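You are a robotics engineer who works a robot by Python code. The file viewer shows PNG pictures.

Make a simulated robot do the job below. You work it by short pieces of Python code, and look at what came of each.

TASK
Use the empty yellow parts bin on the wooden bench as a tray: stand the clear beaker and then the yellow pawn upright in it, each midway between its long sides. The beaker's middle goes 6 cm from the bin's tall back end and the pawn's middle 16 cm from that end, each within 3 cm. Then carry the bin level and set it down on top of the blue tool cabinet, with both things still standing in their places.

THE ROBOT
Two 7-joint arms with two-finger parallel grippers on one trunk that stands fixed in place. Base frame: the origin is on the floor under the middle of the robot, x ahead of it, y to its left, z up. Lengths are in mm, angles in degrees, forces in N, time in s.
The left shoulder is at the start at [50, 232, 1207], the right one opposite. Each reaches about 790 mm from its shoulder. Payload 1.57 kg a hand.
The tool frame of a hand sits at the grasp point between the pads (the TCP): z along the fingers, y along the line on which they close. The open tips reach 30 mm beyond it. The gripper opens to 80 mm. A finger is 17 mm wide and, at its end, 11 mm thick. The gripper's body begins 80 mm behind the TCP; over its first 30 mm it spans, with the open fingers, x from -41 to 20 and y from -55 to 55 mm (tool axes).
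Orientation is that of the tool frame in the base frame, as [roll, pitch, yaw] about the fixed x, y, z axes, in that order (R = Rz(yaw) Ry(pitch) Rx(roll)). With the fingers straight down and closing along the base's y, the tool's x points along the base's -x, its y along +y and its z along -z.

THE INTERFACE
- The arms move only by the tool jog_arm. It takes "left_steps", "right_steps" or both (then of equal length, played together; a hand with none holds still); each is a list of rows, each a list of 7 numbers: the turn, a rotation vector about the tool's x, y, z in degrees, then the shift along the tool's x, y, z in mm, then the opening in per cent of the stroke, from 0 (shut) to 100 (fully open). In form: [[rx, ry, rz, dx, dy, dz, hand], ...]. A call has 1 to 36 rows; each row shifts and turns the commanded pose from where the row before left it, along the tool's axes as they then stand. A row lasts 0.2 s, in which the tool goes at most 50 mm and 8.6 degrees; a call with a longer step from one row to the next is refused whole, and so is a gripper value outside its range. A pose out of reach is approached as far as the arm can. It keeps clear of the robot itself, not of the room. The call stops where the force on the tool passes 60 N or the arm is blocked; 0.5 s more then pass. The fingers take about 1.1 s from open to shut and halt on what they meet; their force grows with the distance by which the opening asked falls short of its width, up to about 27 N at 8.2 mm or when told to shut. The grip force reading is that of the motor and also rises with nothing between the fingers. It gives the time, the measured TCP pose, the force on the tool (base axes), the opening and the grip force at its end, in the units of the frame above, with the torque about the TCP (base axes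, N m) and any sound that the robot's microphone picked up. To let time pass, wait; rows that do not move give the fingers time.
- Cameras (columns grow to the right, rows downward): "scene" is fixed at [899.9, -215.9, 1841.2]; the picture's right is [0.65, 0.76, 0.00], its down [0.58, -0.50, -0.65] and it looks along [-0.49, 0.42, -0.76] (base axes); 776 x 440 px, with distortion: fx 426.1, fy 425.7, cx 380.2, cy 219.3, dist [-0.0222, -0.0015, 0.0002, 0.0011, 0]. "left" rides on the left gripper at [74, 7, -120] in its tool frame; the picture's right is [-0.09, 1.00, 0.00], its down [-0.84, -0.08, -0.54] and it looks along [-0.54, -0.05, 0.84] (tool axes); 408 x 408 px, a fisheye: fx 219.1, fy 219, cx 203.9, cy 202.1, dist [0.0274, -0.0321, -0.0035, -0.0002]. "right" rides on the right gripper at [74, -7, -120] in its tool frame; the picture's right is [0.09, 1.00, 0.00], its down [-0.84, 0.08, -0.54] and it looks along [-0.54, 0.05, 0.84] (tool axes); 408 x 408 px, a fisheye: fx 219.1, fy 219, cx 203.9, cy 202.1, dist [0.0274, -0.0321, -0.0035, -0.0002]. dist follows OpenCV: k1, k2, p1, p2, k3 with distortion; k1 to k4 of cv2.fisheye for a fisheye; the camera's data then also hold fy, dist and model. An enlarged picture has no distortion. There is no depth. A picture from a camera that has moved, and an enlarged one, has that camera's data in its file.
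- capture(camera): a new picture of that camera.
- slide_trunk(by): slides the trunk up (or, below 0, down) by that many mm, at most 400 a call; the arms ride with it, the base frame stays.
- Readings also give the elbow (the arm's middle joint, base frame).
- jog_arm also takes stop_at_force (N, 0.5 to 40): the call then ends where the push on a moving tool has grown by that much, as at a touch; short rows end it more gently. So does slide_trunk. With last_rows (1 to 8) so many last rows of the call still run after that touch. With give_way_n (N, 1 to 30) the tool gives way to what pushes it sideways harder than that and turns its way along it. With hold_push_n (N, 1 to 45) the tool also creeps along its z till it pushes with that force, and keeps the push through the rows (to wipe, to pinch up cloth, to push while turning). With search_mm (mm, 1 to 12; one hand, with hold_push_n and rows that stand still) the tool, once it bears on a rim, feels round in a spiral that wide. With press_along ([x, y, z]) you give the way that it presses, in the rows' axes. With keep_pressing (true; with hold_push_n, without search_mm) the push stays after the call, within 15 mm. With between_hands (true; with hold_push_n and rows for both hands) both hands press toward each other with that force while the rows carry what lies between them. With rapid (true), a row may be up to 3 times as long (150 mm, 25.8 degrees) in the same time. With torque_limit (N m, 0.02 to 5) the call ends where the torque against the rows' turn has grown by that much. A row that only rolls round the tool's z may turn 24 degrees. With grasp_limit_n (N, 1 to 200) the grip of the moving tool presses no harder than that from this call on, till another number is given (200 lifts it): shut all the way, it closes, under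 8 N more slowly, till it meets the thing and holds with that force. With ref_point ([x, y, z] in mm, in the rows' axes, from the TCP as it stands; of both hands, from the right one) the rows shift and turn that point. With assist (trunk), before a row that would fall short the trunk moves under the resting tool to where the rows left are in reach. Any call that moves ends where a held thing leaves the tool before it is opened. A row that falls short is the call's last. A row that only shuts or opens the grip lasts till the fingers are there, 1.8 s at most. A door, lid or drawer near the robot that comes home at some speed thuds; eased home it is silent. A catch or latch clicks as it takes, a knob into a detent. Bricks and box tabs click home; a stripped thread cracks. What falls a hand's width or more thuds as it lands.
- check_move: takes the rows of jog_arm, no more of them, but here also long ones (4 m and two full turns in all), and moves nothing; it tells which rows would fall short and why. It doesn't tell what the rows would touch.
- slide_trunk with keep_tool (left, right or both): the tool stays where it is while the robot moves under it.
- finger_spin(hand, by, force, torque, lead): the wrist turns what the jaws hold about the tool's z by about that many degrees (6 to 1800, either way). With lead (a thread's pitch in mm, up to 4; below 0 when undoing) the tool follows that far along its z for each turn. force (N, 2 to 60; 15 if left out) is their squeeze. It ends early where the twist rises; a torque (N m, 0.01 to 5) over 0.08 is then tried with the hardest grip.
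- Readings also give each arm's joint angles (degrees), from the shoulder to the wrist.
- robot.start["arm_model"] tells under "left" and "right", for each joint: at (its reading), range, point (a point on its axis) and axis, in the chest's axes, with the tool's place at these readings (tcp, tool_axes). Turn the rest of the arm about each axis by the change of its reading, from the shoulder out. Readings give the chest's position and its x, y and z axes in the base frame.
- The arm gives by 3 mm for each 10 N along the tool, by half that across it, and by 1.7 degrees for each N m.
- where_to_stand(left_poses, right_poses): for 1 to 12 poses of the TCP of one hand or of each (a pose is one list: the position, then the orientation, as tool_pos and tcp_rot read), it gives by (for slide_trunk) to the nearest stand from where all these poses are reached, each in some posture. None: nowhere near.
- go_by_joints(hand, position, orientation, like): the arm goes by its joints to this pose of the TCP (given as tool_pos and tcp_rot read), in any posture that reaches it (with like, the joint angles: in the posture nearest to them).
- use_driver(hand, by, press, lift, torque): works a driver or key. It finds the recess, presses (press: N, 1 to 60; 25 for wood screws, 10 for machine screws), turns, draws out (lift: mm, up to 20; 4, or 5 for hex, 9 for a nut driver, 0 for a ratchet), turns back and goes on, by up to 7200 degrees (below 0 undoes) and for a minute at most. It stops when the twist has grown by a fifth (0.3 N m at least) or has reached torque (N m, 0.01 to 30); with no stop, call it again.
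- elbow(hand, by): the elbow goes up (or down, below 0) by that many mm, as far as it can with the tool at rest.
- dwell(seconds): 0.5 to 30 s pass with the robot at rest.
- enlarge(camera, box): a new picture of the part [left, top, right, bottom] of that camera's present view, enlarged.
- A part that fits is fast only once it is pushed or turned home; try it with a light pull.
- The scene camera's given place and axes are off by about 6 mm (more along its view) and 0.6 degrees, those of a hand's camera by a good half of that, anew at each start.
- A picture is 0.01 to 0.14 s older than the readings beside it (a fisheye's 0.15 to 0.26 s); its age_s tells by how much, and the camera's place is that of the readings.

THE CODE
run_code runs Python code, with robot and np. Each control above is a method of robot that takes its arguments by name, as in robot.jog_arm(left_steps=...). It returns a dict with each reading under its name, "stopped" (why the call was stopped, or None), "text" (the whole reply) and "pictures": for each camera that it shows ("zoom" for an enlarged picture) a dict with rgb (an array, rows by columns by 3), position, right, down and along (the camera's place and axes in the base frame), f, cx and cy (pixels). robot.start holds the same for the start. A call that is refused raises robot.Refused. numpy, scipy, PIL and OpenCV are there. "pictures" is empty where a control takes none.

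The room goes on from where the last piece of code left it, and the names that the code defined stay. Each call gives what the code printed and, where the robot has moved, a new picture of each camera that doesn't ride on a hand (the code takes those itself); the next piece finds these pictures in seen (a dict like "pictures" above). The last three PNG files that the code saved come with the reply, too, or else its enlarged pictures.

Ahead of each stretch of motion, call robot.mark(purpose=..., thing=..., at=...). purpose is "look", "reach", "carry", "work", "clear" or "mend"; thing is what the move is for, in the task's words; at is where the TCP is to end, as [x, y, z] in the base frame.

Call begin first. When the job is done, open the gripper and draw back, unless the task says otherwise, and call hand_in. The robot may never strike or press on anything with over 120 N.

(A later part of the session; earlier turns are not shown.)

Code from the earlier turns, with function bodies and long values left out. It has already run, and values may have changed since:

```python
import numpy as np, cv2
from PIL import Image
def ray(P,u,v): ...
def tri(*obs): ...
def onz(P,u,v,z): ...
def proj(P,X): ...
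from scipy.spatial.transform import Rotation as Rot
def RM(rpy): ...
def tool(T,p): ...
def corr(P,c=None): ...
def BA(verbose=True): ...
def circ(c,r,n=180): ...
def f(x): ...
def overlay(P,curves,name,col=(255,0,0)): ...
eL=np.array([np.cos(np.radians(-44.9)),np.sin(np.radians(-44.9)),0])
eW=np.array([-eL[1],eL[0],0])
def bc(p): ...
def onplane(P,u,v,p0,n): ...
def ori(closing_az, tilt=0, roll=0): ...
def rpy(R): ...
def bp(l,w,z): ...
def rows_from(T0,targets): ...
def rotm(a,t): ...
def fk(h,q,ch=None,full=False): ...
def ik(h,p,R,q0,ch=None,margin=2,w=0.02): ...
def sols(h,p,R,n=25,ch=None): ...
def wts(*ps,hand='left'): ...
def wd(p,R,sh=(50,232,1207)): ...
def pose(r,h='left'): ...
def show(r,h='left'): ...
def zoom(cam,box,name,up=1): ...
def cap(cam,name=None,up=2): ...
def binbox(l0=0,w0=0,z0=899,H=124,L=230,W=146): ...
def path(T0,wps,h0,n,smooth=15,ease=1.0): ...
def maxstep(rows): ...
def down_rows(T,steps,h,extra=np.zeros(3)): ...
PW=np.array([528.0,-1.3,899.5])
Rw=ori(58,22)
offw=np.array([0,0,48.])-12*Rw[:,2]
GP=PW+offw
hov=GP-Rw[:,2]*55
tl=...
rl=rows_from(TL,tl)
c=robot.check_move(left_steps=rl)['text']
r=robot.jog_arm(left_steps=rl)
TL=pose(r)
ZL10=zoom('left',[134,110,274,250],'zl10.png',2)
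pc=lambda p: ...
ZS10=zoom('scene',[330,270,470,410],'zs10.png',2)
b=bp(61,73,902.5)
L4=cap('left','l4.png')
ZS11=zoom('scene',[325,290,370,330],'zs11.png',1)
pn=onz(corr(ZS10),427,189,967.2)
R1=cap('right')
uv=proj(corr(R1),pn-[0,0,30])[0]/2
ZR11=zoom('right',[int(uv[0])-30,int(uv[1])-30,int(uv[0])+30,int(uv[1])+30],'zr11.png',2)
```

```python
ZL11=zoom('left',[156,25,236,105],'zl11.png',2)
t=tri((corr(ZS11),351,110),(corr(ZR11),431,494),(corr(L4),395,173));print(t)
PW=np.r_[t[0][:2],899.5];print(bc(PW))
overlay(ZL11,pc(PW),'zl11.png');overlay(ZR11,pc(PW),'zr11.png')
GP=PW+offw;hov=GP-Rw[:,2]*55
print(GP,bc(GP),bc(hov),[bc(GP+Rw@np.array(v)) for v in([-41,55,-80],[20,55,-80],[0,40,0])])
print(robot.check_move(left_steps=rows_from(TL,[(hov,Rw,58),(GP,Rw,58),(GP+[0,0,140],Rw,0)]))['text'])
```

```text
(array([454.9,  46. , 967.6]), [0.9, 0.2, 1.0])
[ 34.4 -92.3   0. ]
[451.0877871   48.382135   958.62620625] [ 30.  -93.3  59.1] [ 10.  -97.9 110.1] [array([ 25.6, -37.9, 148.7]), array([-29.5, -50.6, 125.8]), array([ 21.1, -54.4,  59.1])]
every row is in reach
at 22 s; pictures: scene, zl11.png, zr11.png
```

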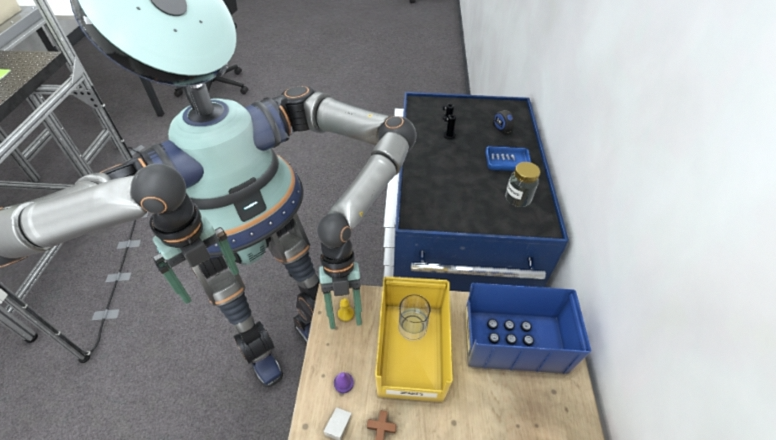

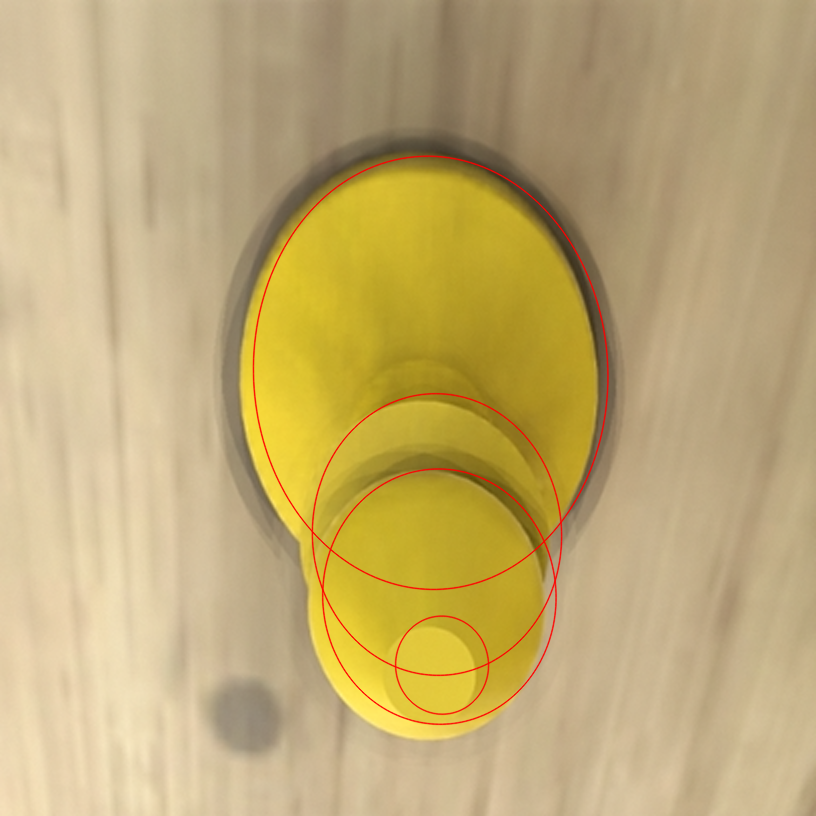

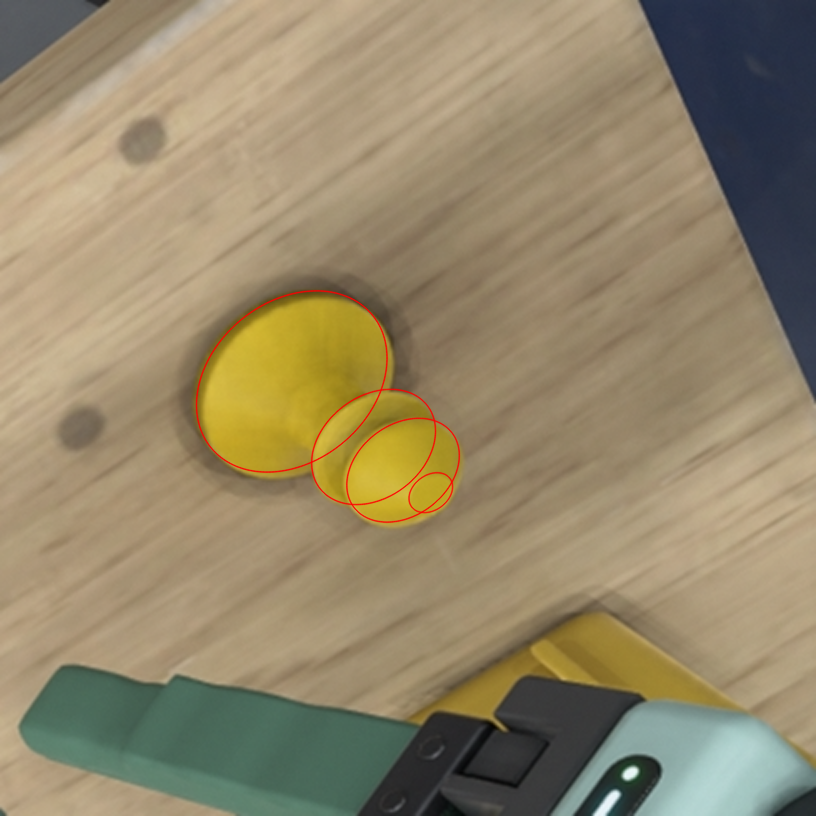

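```python
robot.mark(purpose='reach',thing='yellow pawn',at=GP.round().tolist())
mid=(TL[0]+GP)/2+np.array([-10,6,12])
r=robot.jog_arm(left_steps=rows_from(TL,path(TL,[(mid,Rw,58),(GP,Rw,58)],58,7,smooth=15)));show(r);TL=pose(r)
ZL12=zoom('left',[134,110,274,250],'zl12.png',2)
overlay(ZL12,pc(PW),'zl12.png')
ZS12=zoom('scene',[310,260,390,340],'zs12.png',1)
```

```text
{'stopped': None, 'time_s': 23.8, 'left_tool_pos': [448.8, 49.5, 959.3], 'left_tcp_rot': [179.9, 22.1, 148.1], 'left_contact_force': [0.6, -0.1, -0.4], 'left_moment': [-0.01, -0.02, 0.01], 'left_opening': 46.8, 'left_finger_force': 0.0, 'left_joint angles': [93.4, 29.2, -105.3, 109.7, 69.7, -62.4, 55.1], 'left_elbow': [317.2, 357.6, 1221.4], "left joints allow a turn about the tool's z of": [230.0, -160.0], 'chest position': [0.5, -0.2, 1210.6]}
at 24 s; pictures: scene, zl12.png, zs12.png
```

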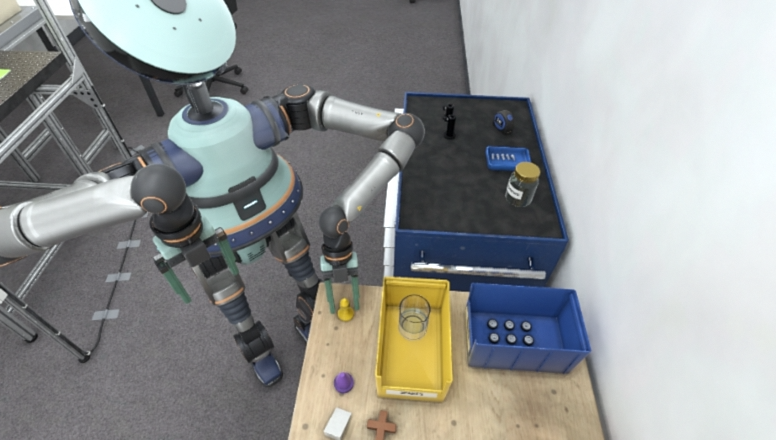

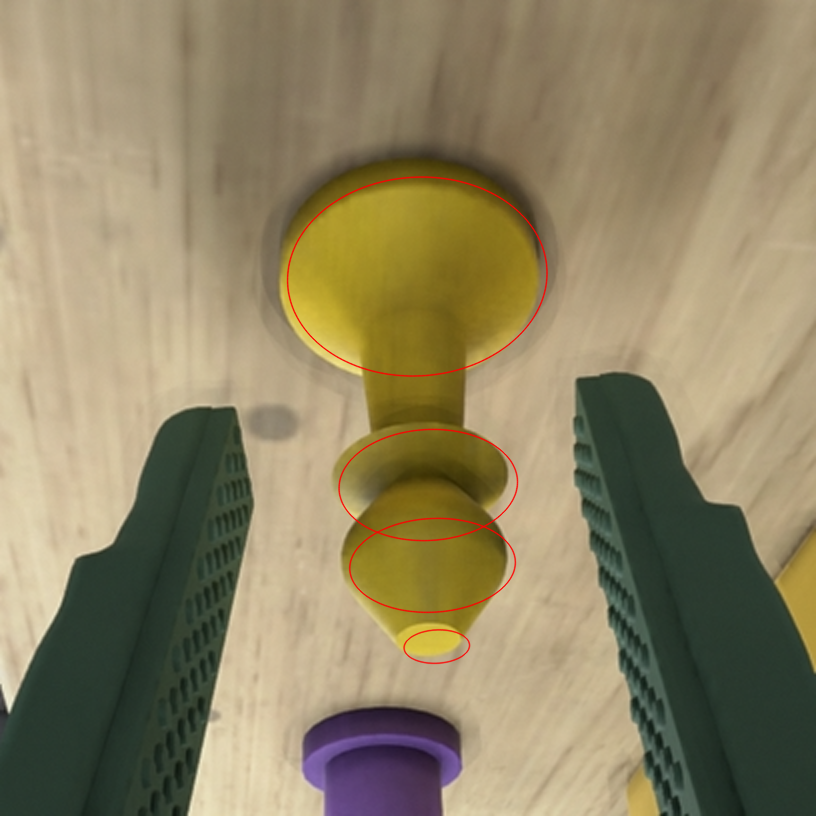

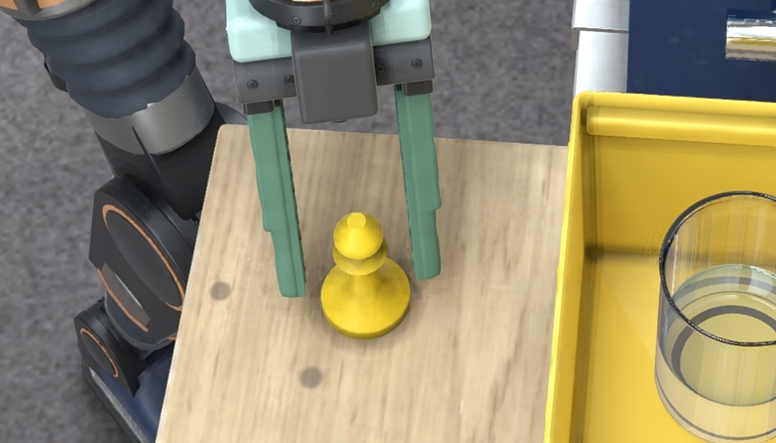

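```python
r=robot.jog_arm(left_steps=[[0,0,0,-1.5,0,0.5,45],[0,0,0,0,0,0,0]],grasp_limit_n=12);show(r);TL=pose(r)
ZL13=zoom('left',[134,110,274,250],'zl13.png',2)
overlay(ZL13,pc(PW),'zl13.png')
TG=TL
```

```text
{'stopped': None, 'time_s': 25.5, 'left_tool_pos': [452.3, 46.7, 957.9], 'left_tcp_rot': [-179.9, 22.1, 147.8], 'left_contact_force': [0.3, 0.3, -1.2], 'left_moment': [-0.04, 0.01, -0.02], 'left_opening': 22.6, 'left_finger_force': 10.0, 'left_joint angles': [93.8, 28.8, -106.1, 108.9, 70.2, -61.4, 54.4], 'left_elbow': [316.8, 358.5, 1226.1], "left joints allow a turn about the tool's z of": [230.0, -160.0], 'chest position': [-0.8, -0.7, 1213.5]}
at 26 s; pictures: scene, zl13.png
```

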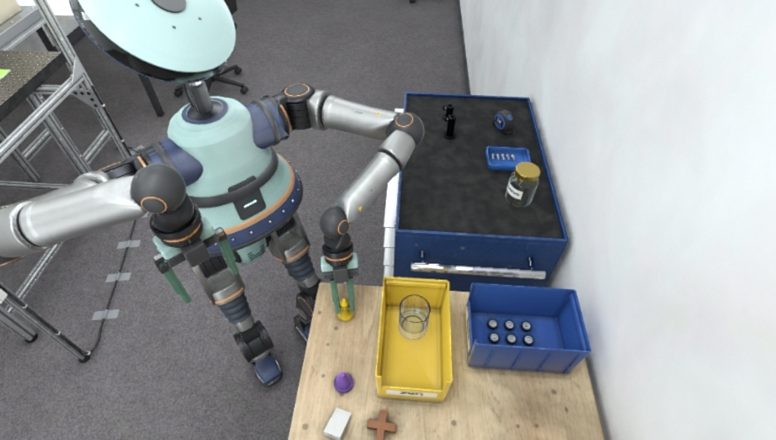

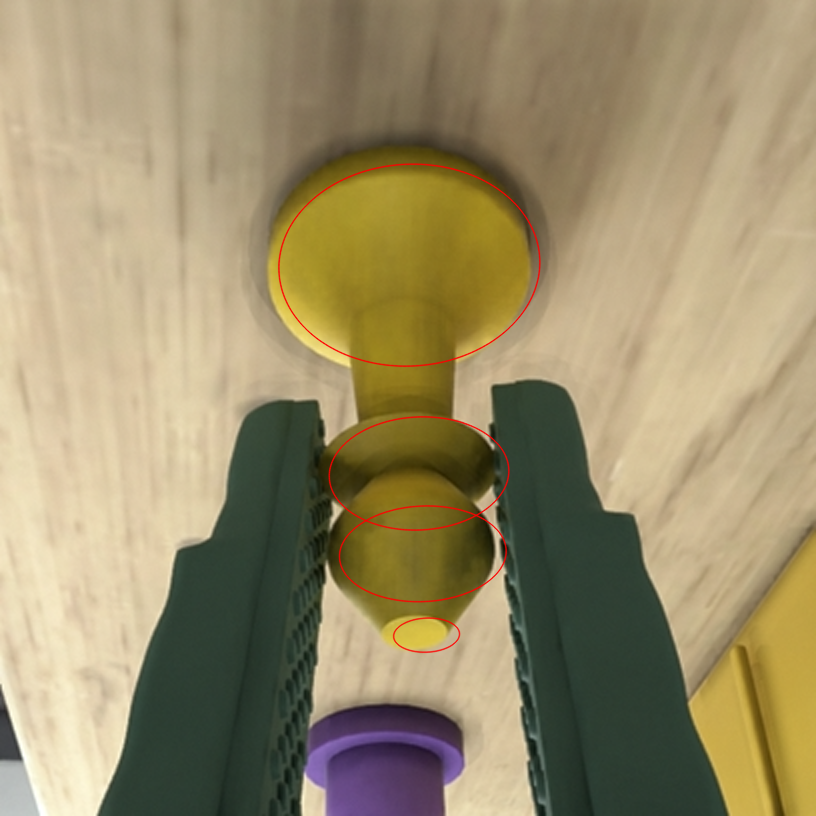

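```python
offw2=TL[0]-PW;PP=bp(160,73.5,902.5)+offw2
robot.mark(purpose='carry',thing='yellow pawn',at=PP.round().tolist())
Rw2=TL[1]
tl=path(TL,[(np.r_[TL[0][:2],1108]+np.r_[(PP-TL[0])[:2]*0.08,0],Rw2,0),(np.r_[PP[:2],1108],Rw2,0),(PP+[0,0,10],Rw2,0)],0,22,smooth=22)
rl=rows_from(TL,tl);print(maxstep(rl));print(np.array([bc(t[0]-offw2) for t in tl]).round().T)
c=robot.check_move(left_steps=rl)['text'];print(c);assert 'every row' in c
r=robot.jog_arm(left_steps=rl);show(r);TL=pose(r);print(bc(TL[0]-offw2))
ZL14=zoom('left',[134,110,274,250],'zl14.png',2);overlay(ZL14,pc(TL[0]-offw2),'zl14.png')
ZS13=zoom('scene',[360,260,480,410],'zs13.png',1)
L5=cap('left','l5.png')
```

```text
(np.float64(34.1), np.float64(0.0))
[[ 35.  35.  36.  37.  38.  40.  42.  46.  58.  78.  98. 119. 138. 154.
  159. 160. 160. 160. 160. 160. 160. 160.]
 [-92. -92. -90. -89. -87. -85. -82. -77. -61. -36.  -8.  19.  45.  65.
   73.  74.  74.  74.  74.  74.  74.  74.]
 [  2.  10.  22.  38.  58.  82. 109. 135. 148. 150. 150. 150. 150. 143.
  122.  96.  72.  51.  35.  23.  15.  13.]]
every row is in reach
{'stopped': None, 'time_s': 30.2, 'left_tool_pos': [658.6, 75.8, 970.5], 'left_tcp_rot': [-179.9, 22.1, 147.8], 'left_contact_force': [-0.1, -0.1, -0.9], 'left_moment': [0.01, -0.01, 0.03], 'left_opening': 22.6, 'left_finger_force': 10.2, 'left_joint angles': [86.3, 8.7, -93.9, 41.7, 90.6, -62.2, 0.9], 'left_elbow': [341.9, 254.7, 1193.8], "left joints allow a turn about the tool's z of": [170.0, -170.0], 'chest position': [0.5, 0.0, 1213.2]}
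[160.   73.9  12.6]
at 30 s; pictures: scene, zl14.png, zs13.png, l5.png
```

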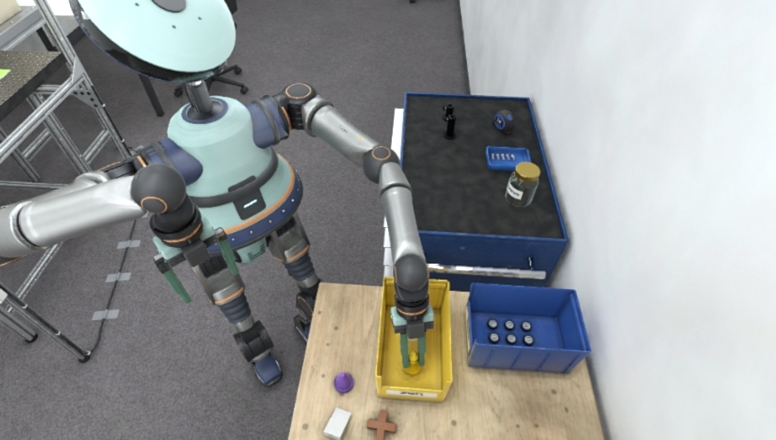

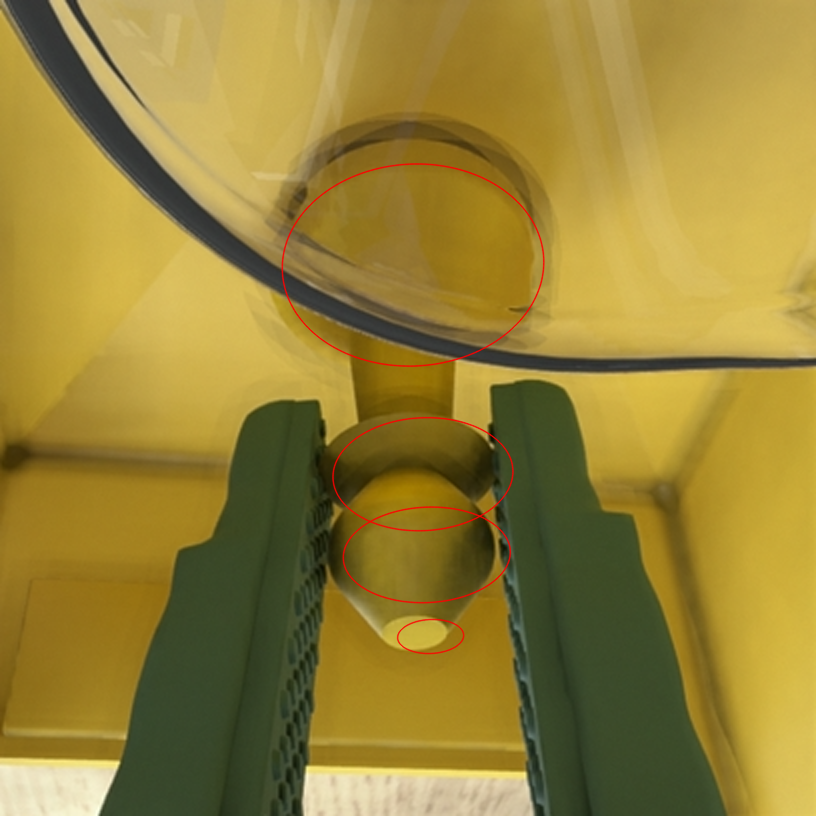

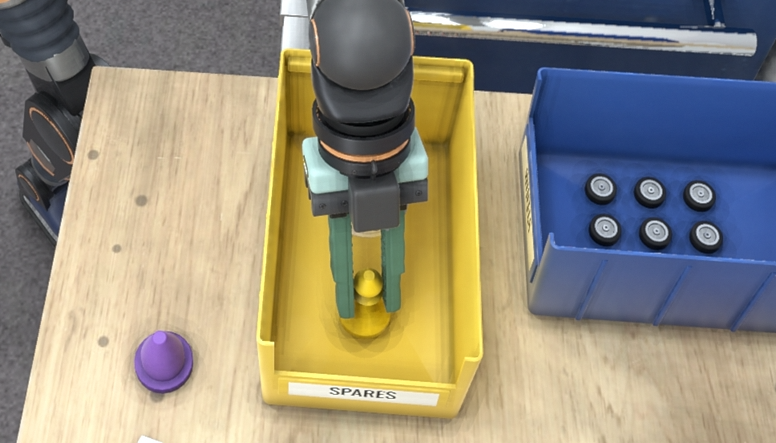

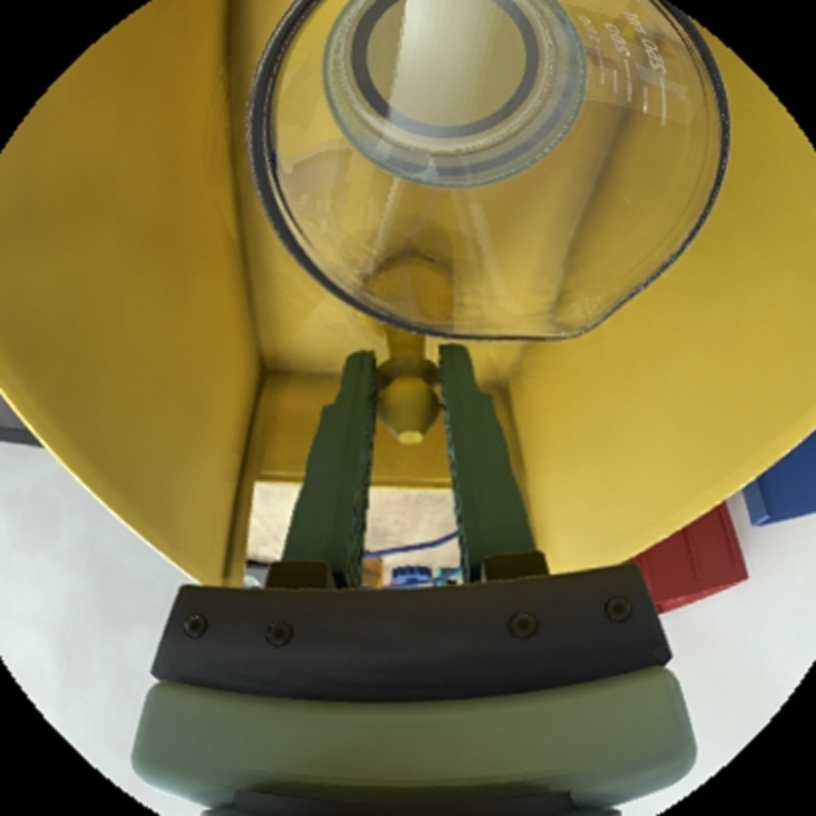

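```python
r=robot.jog_arm(left_steps=down_rows(TL,[4,3,1.7,1.0,0,0],0),stop_at_force=3);show(r);TL=pose(r);print(bc(TL[0]-offw2))
ZL15=zoom('left',[134,110,274,250],'zl15.png',2)
```

```text
{'stopped': None, 'time_s': 31.6, 'left_tool_pos': [658.9, 75.6, 963.2], 'left_tcp_rot': [-179.9, 22.2, 147.8], 'left_contact_force': [0.2, -1.0, 2.6], 'left_mean force': [0.52, -0.84, 1.91], 'left_moment': [0.04, -0.02, -0.04], 'left_opening': 22.6, 'left_finger_force': 10.1, 'left_joint angles': [85.3, 8.4, -93.8, 41.1, 90.3, -61.4, 0.6], 'left_elbow': [344.4, 258.1, 1191.8], "left joints allow a turn about the tool's z of": [170.0, -170.0], 'chest position': [0.2, -0.2, 1213.3]}
[160.4  74.    5.3]
at 32 s; pictures: scene, zl15.png
```

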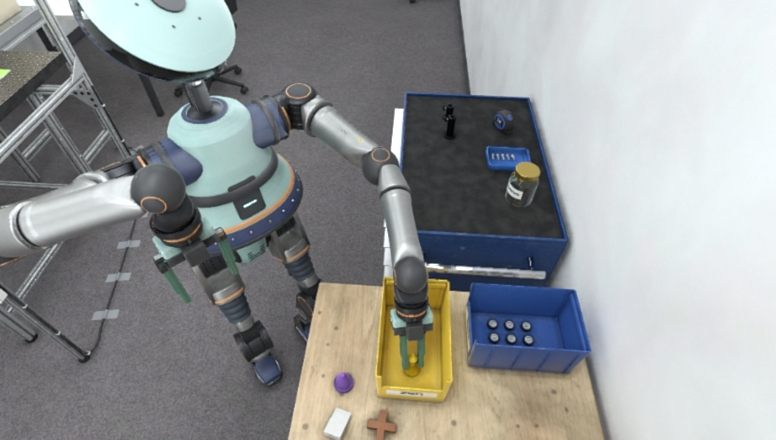

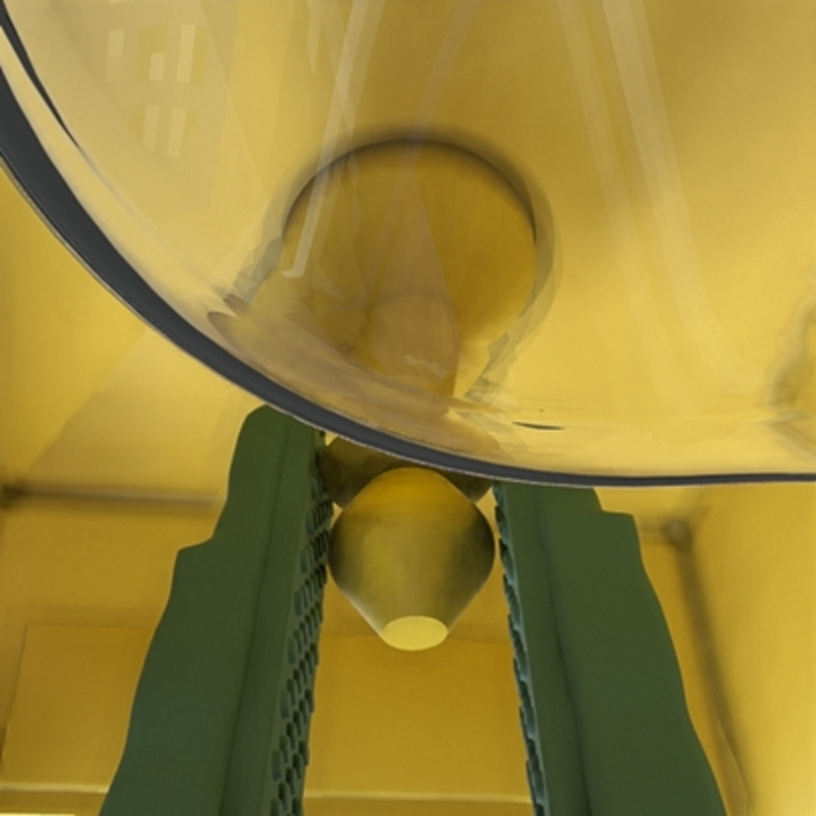

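```python
robot.mark(purpose='clear',thing='yellow pawn',at=(TL[0]+[0,0,110]).round().tolist())
r=robot.jog_arm(left_steps=[[0,0,0,0,0,0,50]]);show(r);TL=pose(r)
Rg=ori(45.1,0,1.3);GW=bp(93,2.0,966);hov=GW-Rg[:,2]*102
up1=TL[0]+[0,0,55]-eL*8
tl=path(TL,[(up1,TL[1],50),(TL[0]+[0,0,122]-eL*22,ori(55,17),45),(bp(95,5,1086),ori(45.1,0.5,1.3),32),(hov,Rg,32)],50,14,smooth=12)
rl=rows_from(TL,tl);print(maxstep(rl));print(np.array([np.r_[bc(t[0]+t[1][:,2]*30),t[2],wd(t[0],t[1])] for t in tl]).round().T)
c=robot.check_move(left_steps=rl)['text'];print(c);assert 'every row' in c and r['left_opening']>36
robot.mark(purpose='reach',thing='yellow parts bin',at=GW.round().tolist())
r=robot.jog_arm(left_steps=rl);show(r);TL=pose(r);print(bc(TL[0]))
L6=cap('left','l6.png');overlay(L6,binbox(z0=899.5),'l6.png')
ZL16=zoom('left',[134,90,274,230],'zl16.png',2)
overlay(ZL16,binbox(z0=899.5)+[np.array([tool(TL,(8,y,30)),tool(TL,(8,y,130))]) for y in np.array([-.5,.5])*r['left_opening']],'zl16.png')
ZS14=zoom('scene',[330,270,470,410],'zs14.png',2)
overlay(ZS14,[circ(b,34),circ(b+[0,0,94],34.5)]+binbox(z0=899.5)+pc(bp(160,73,903.5)),'zs14.png')
```

```text
{'stopped': None, 'time_s': 32.3, 'left_tool_pos': [657.7, 77.0, 961.1], 'left_tcp_rot': [-180.0, 21.8, 147.8], 'left_contact_force': [-0.1, -0.4, 0.2], 'left_mean force': [0.02, -0.27, 0.67], 'left_moment': [0.02, -0.01, -0.05], 'left_opening': 39.8, 'left_finger_force': 0.1, 'left_joint angles': [85.2, 8.0, -93.8, 40.3, 90.3, -61.7, 0.2], 'left_elbow': [345.5, 253.8, 1188.5], "left joints allow a turn about the tool's z of": [170.0, -170.0], 'chest position': [0.3, 0.0, 1213.2]}
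(np.float64(24.6), np.float64(5.1))
[[167. 165. 163. 160. 156. 150. 144. 133. 120. 108. 100.  95.  94.  93.]
 [ 75.  75.  75.  75.  75.  75.  73.  60.  41.  25.  12.   5.   1.   0.]
 [ 37.  45.  59.  78. 100. 124. 146. 155. 155. 156. 154. 148. 141. 138.]
 [ 50.  50.  50.  50.  49.  47.  45.  42.  39.  36.  33.  32.  32.  32.]
 [555. 553. 551. 548. 548. 551. 555. 554. 550. 547. 545. 542. 540. 539.]]
every row is in reach
{'stopped': None, 'time_s': 35.6, 'left_tool_pos': [563.4, 69.3, 1068.4], 'left_tcp_rot': [178.6, 0.2, 135.2], 'left_contact_force': [-0.3, -0.3, -0.4], 'left_moment': [-0.03, 0.02, -0.03], 'left_opening': 25.7, 'left_finger_force': 0.0, 'left_joint angles': [100.8, 6.9, -96.8, 51.0, 100.5, -92.4, -1.2], 'left_elbow': [340.7, 248.1, 1262.3], "left joints allow a turn about the tool's z of": [170.0, -170.0], 'chest position': [-0.5, -0.2, 1208.2]}
[ 94.8   0.8 168.9]
at 36 s; pictures: scene, l6.png, zl16.png, zs14.png
```

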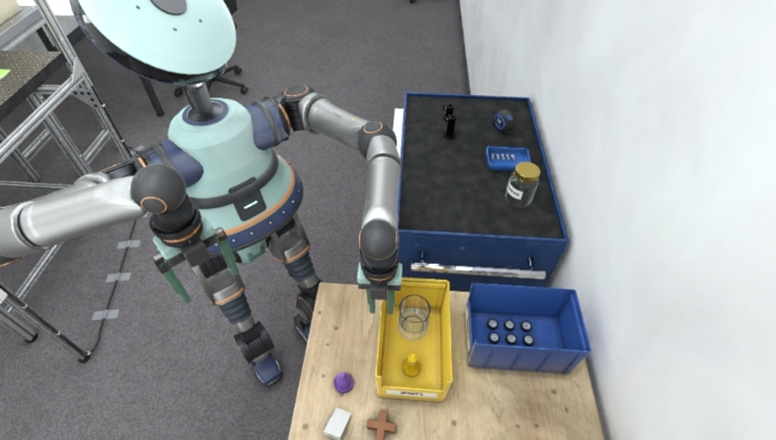

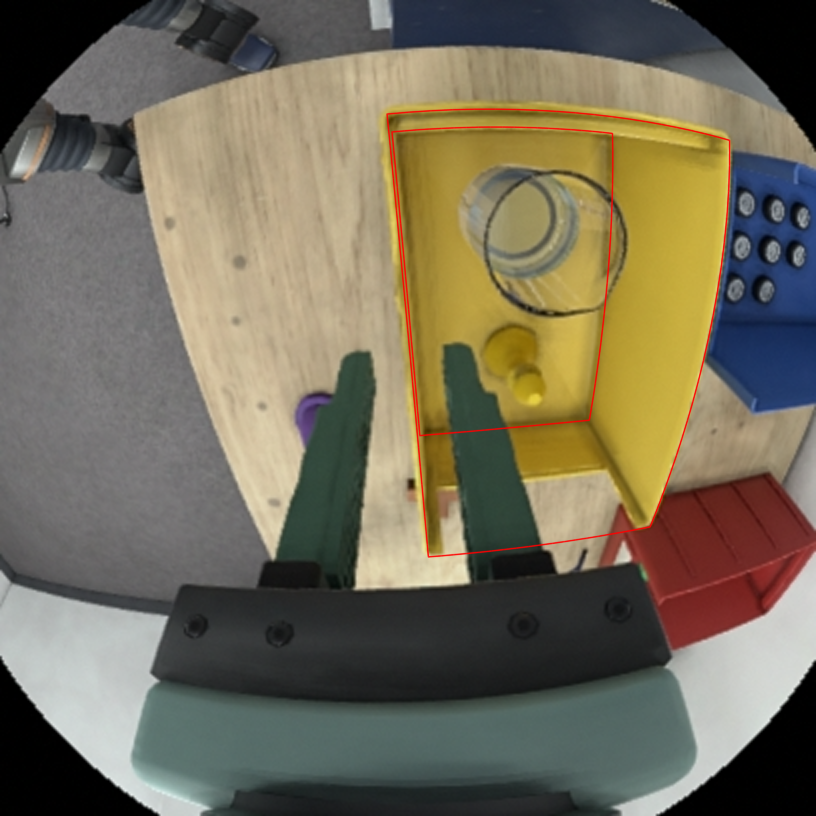

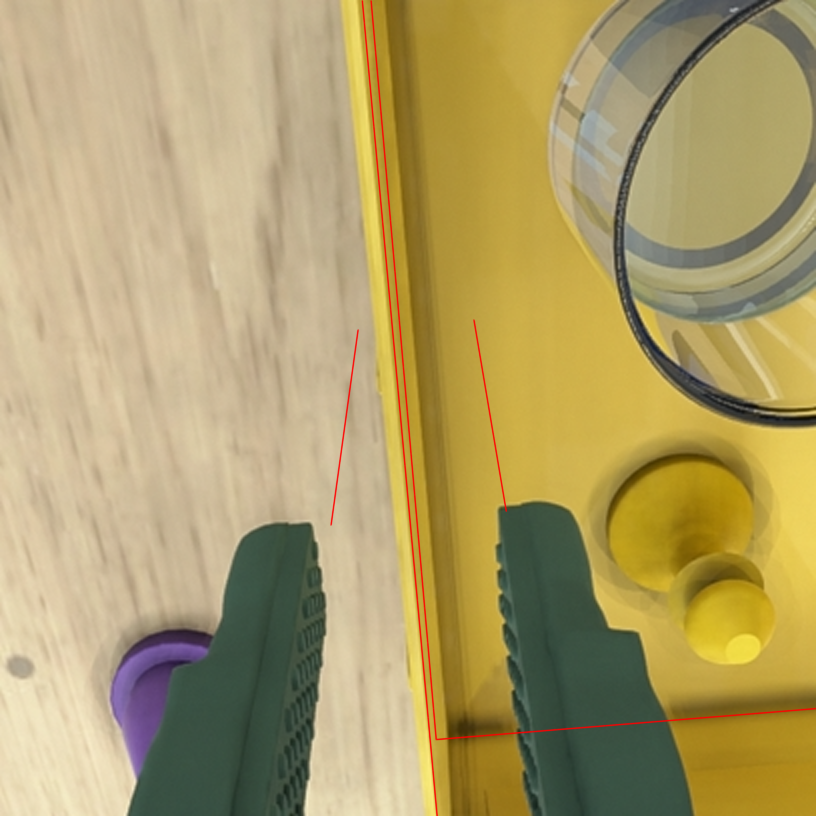

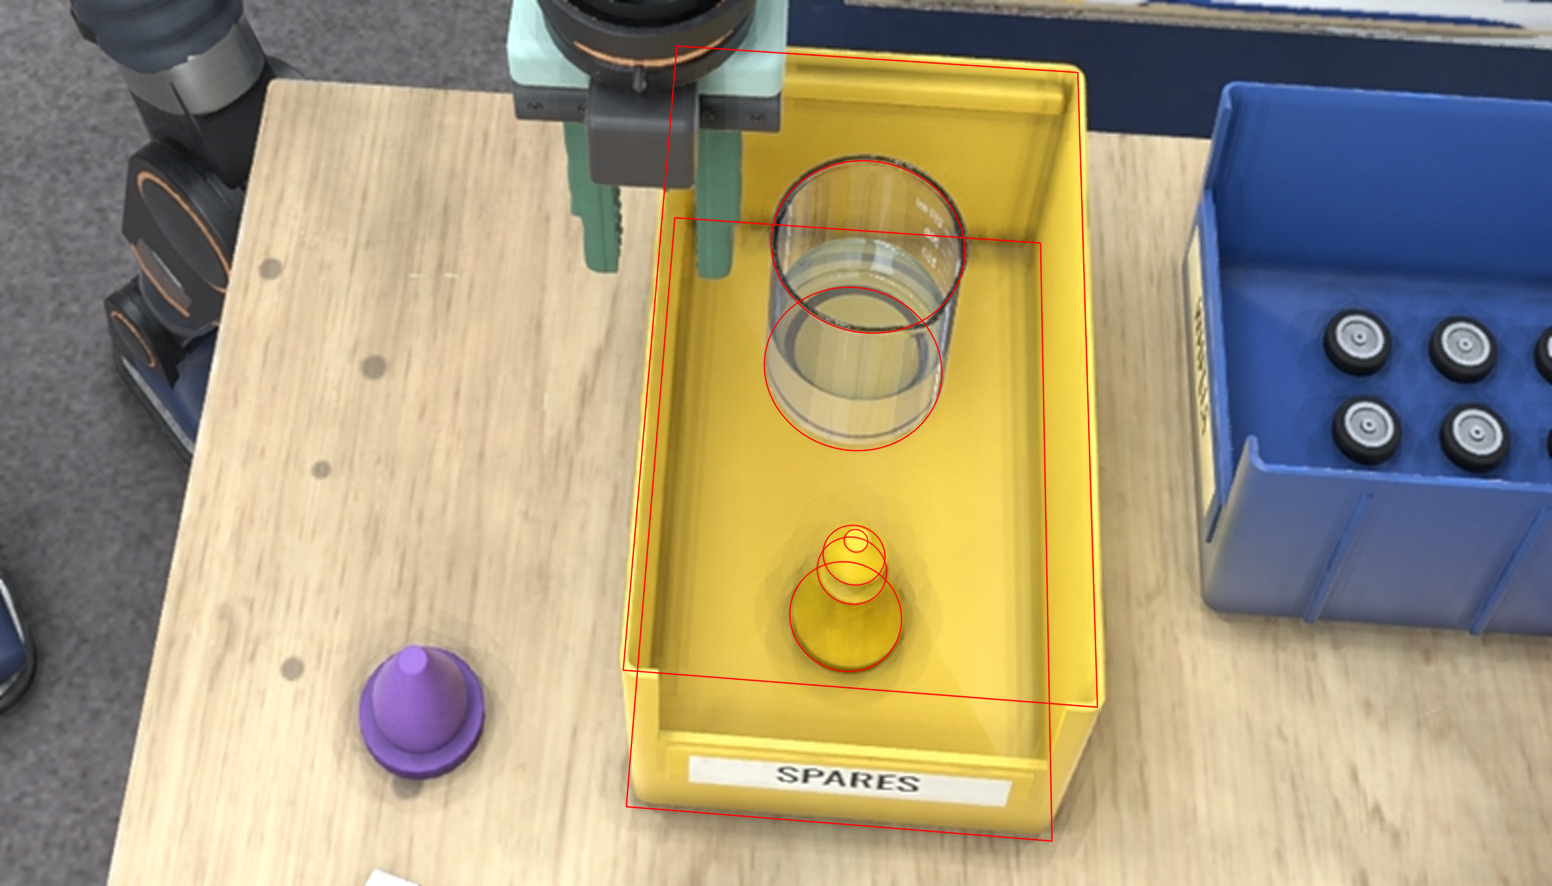

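```python
GW=bp(93,1.8,966)
robot.mark(purpose='reach',thing='yellow parts bin',at=GW.round().tolist())
r=robot.jog_arm(left_steps=rows_from(TL,path(TL,[(GW,Rg,32)],32,7)));show(r);TL=pose(r);print(bc(TL[0]))
assert r['stopped'] is None and np.linalg.norm(r['left_contact_force'])<3 and abs(bc(TL[0])[1]-1.8)<2
L7=cap('left')
r=robot.jog_arm(left_steps=[[0,0,0,0,0,0,0]],grasp_limit_n=200);show(r);TL=pose(r);print(bc(TL[0]))
L8=cap('left','l8.png')
Image.fromarray(cv2.resize(np.hstack([L7['rgb'],L8['rgb']]),None,fx=2,fy=2,interpolation=cv2.INTER_CUBIC)).save('l8.png')
ZS15=zoom('scene',[330,270,470,410],'zs15.png',2)
overlay(ZS15,[circ(b,34),circ(b+[0,0,94],34.5)]+binbox(z0=899.5)+pc(bp(160,73,903.5)),'zs15.png')
ZR15=zoom('right',[250,150,380,280],'zr15.png',2);overlay(ZR15,binbox(z0=899.5),'zr15.png')
```

```text
{'stopped': None, 'time_s': 37.3, 'left_tool_pos': [561.8, 71.5, 963.9], 'left_tcp_rot': [178.6, 0.2, 135.2], 'left_contact_force': [0.3, -0.1, -0.5], 'left_moment': [-0.01, 0.0, -0.01], 'left_opening': 25.7, 'left_finger_force': 0.1, 'left_joint angles': [90.4, 7.9, -99.9, 53.4, 94.9, -82.3, 0.4], 'left_elbow': [340.3, 255.1, 1211.5], "left joints allow a turn about the tool's z of": [170.0, -170.0], 'chest position': [1.4, -0.1, 1212.7]}
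[92.1  1.2 64.4]
{'stopped': None, 'time_s': 38.1, 'left_tool_pos': [562.0, 71.8, 964.0], 'left_tcp_rot': [178.6, 0.2, 135.1], 'left_contact_force': [0.5, 0.9, 0.6], 'left_mean force': [0.23, 0.24, -0.02], 'left_moment': [0.04, -0.07, -0.02], 'left_opening': 2.8, 'left_finger_force': 26.9, 'left_joint angles': [90.4, 8.0, -99.9, 53.5, 94.8, -82.3, 0.3], 'left_elbow': [340.3, 255.1, 1211.5], "left joints allow a turn about the tool's z of": [170.0, -170.0], 'chest position': [1.4, -0.0, 1212.7]}
[92.1  1.5 64.5]
at 38 s; pictures: scene, l8.png, zs15.png, zr15.png
```

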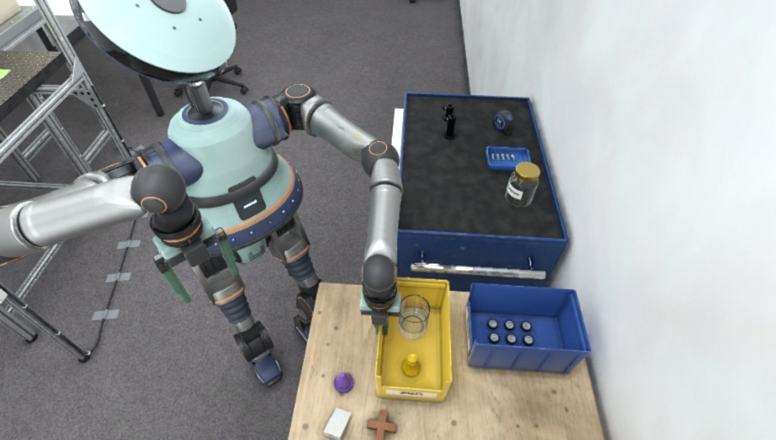

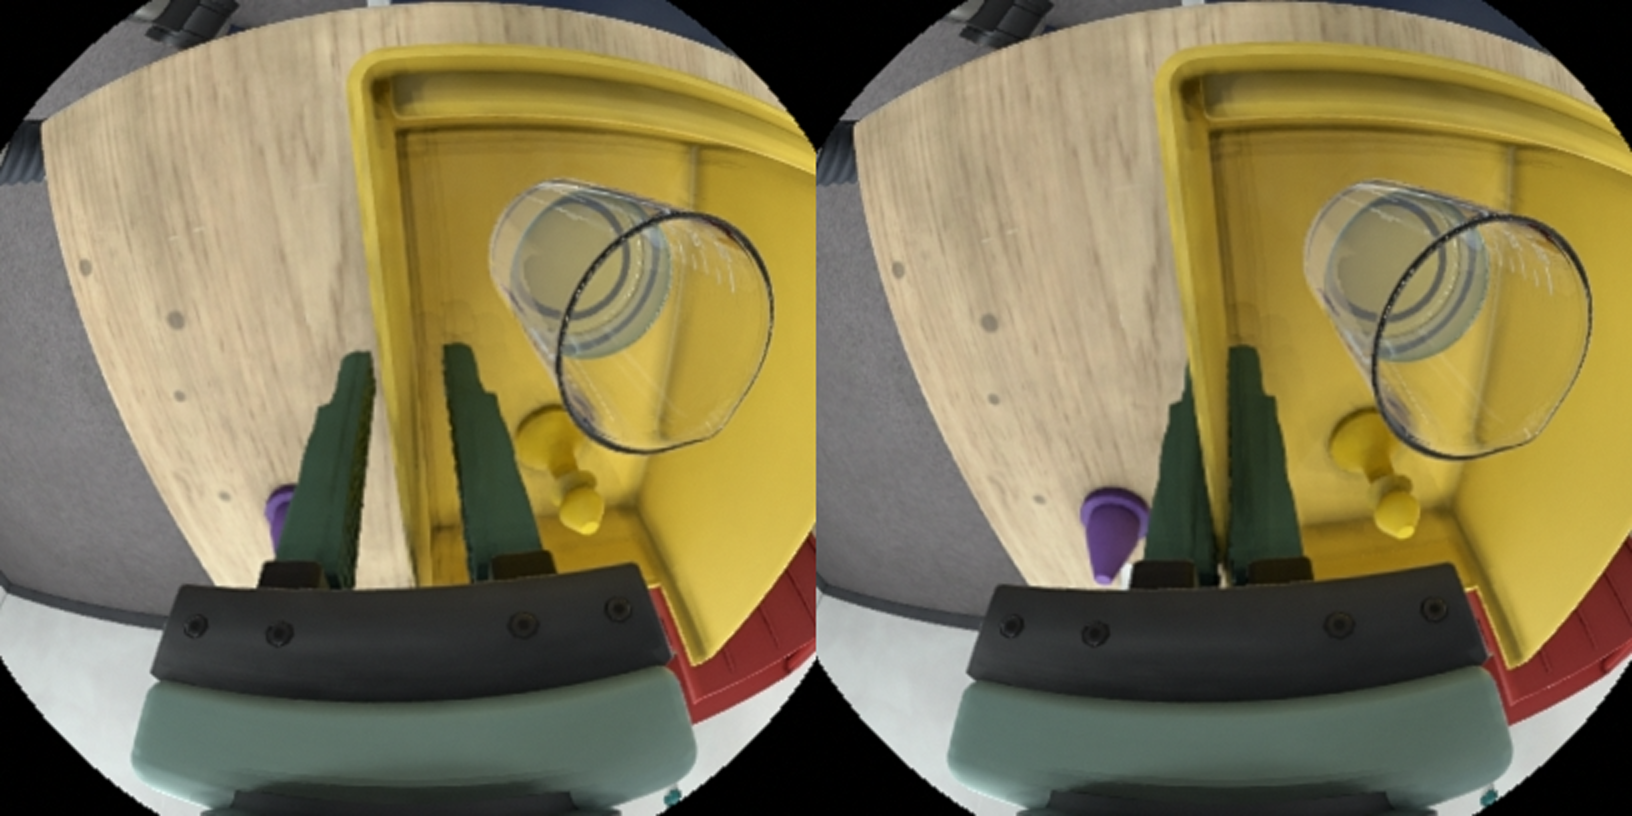

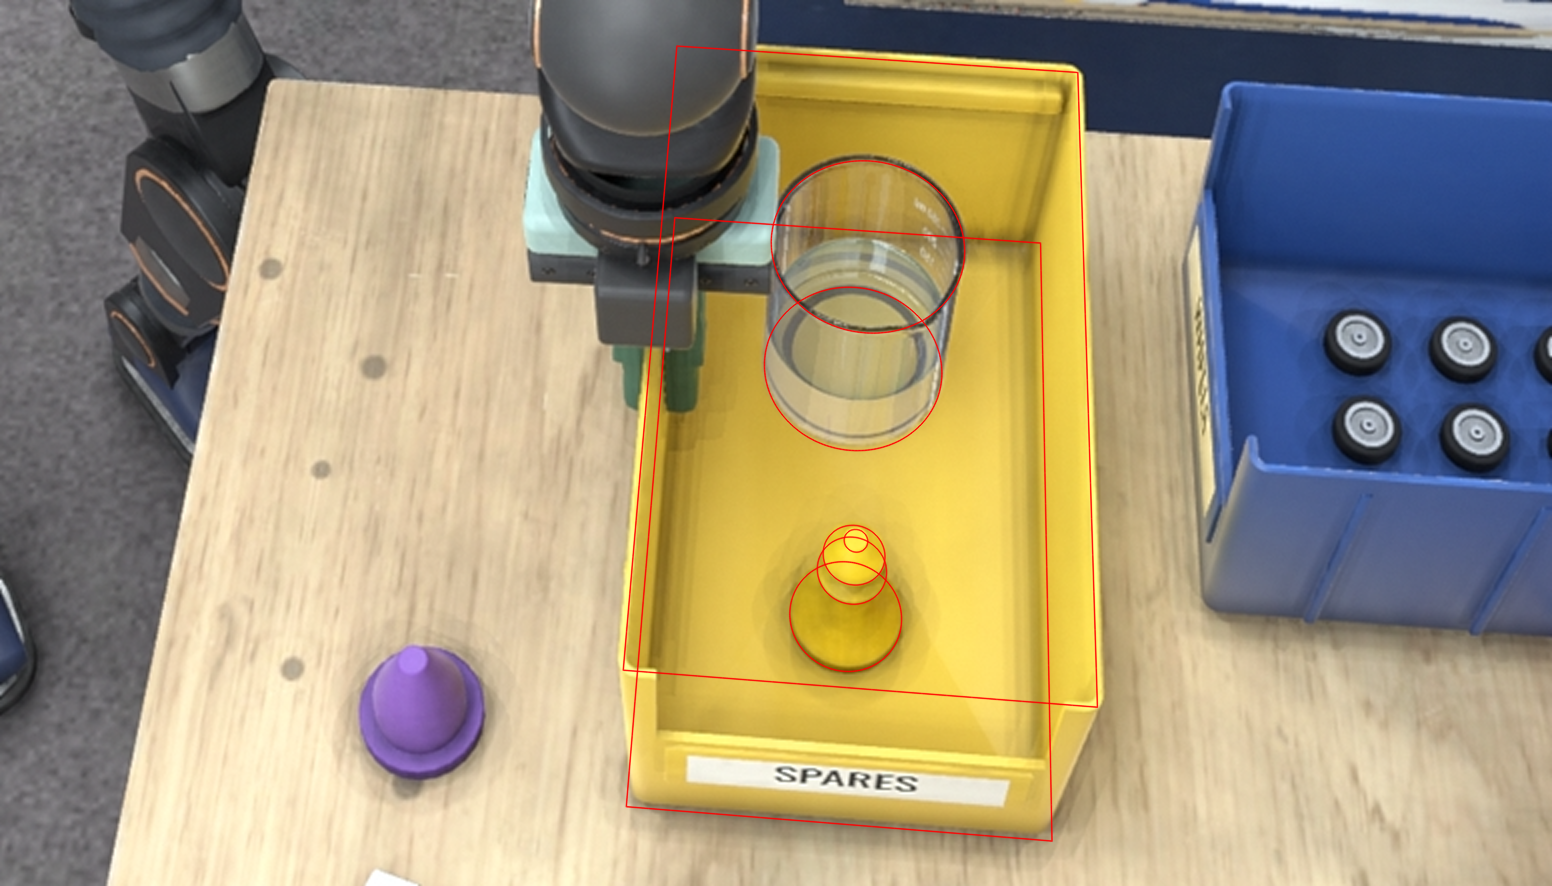

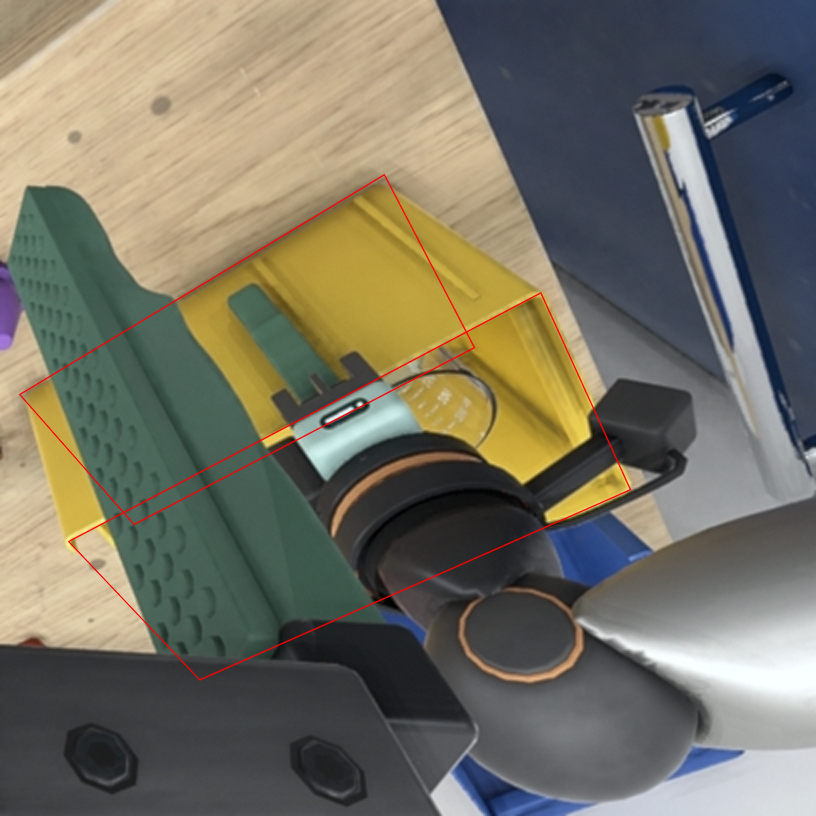

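```python
TG=TL
ZLa=zoom('left',[240,180,370,340],'zla.png',2)
def rolled(R,deg,pitch=0): return Rot.from_rotvec(np.radians(deg)*eL+np.radians(pitch)*eW).as_matrix()@R
DEST=TG[0]-eL*475+eW*95;DEST[2]=TG[0][2]+58
robot.mark(purpose='carry',thing='yellow parts bin',at=DEST.round().tolist())
print(np.cross(eL,eW))
R1_=rolled(TG[1],1.0)
tl=path(TL,[(TL[0]+[0,0,25],R1_,0)],0,6,smooth=0)
print(robot.check_move(left_steps=rows_from(TL,tl+[(TL[0]+[0,0,100],R1_,0),(TL[0]+[0,0,100]-eL*230+eW*15,R1_,0),(DEST+[0,0,42],R1_,0),(DEST,R1_,0),(DEST+[0,0,140],R1_,0)]))['text'])
r=robot.jog_arm(left_steps=rows_from(TL,tl)+[[0]*7]*2);show(r);TL=pose(r);print(bc(TL[0]))
ZLb=zoom('left',[240,180,370,340],'zlb.png',2)
Image.fromarray(cv2.resize(np.hstack([ZLa['rgb'],ZLb['rgb']]),None,fx=2,fy=2,interpolation=cv2.INTER_CUBIC)).save('zlab.png')
def moved(curves,T): return [(T[1]@TG[1].T@(c-TG[0]).T).T+T[0] for c in curves]
def level(curves,T): return [c-TG[0]+T[0] for c in curves]
MODEL=[circ(b,34),circ(b+[0,0,94],34.5)]+binbox(z0=899.5)+pc(bp(160,73,903.5))
ZS16=zoom('scene',[330,270,470,410],'zs16.png',2);overlay(ZS16,level(MODEL,TL),'zs16.png')
ZR16=zoom('right',[250,150,380,280],'zr16.png',2);overlay(ZR16,level(MODEL[2:4],TL),'zr16.png')
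```

```text
[-0.  0.  1.]
every row is in reach
{'stopped': None, 'time_s': 39.8, 'left_tool_pos': [560.7, 71.8, 989.2], 'left_tcp_rot': [178.2, -0.2, 135.1], 'left_contact_force': [0.5, 0.1, -6.5], 'left_mean force': [0.0, -0.22, -5.54], 'left_moment': [-0.31, 0.31, -0.01], 'left_opening': 2.8, 'left_finger_force': 26.9, 'left_joint angles': [92.7, 8.2, -98.6, 54.4, 95.2, -85.2, 1.0], 'left_elbow': [344.3, 254.4, 1224.3], "left joints allow a turn about the tool's z of": [170.0, -170.0], 'chest position': [1.9, -0.0, 1212.7]}
[91.1  0.6 89.7]
at 40 s; pictures: scene, zlab.png, zs16.png, zr16.png
```

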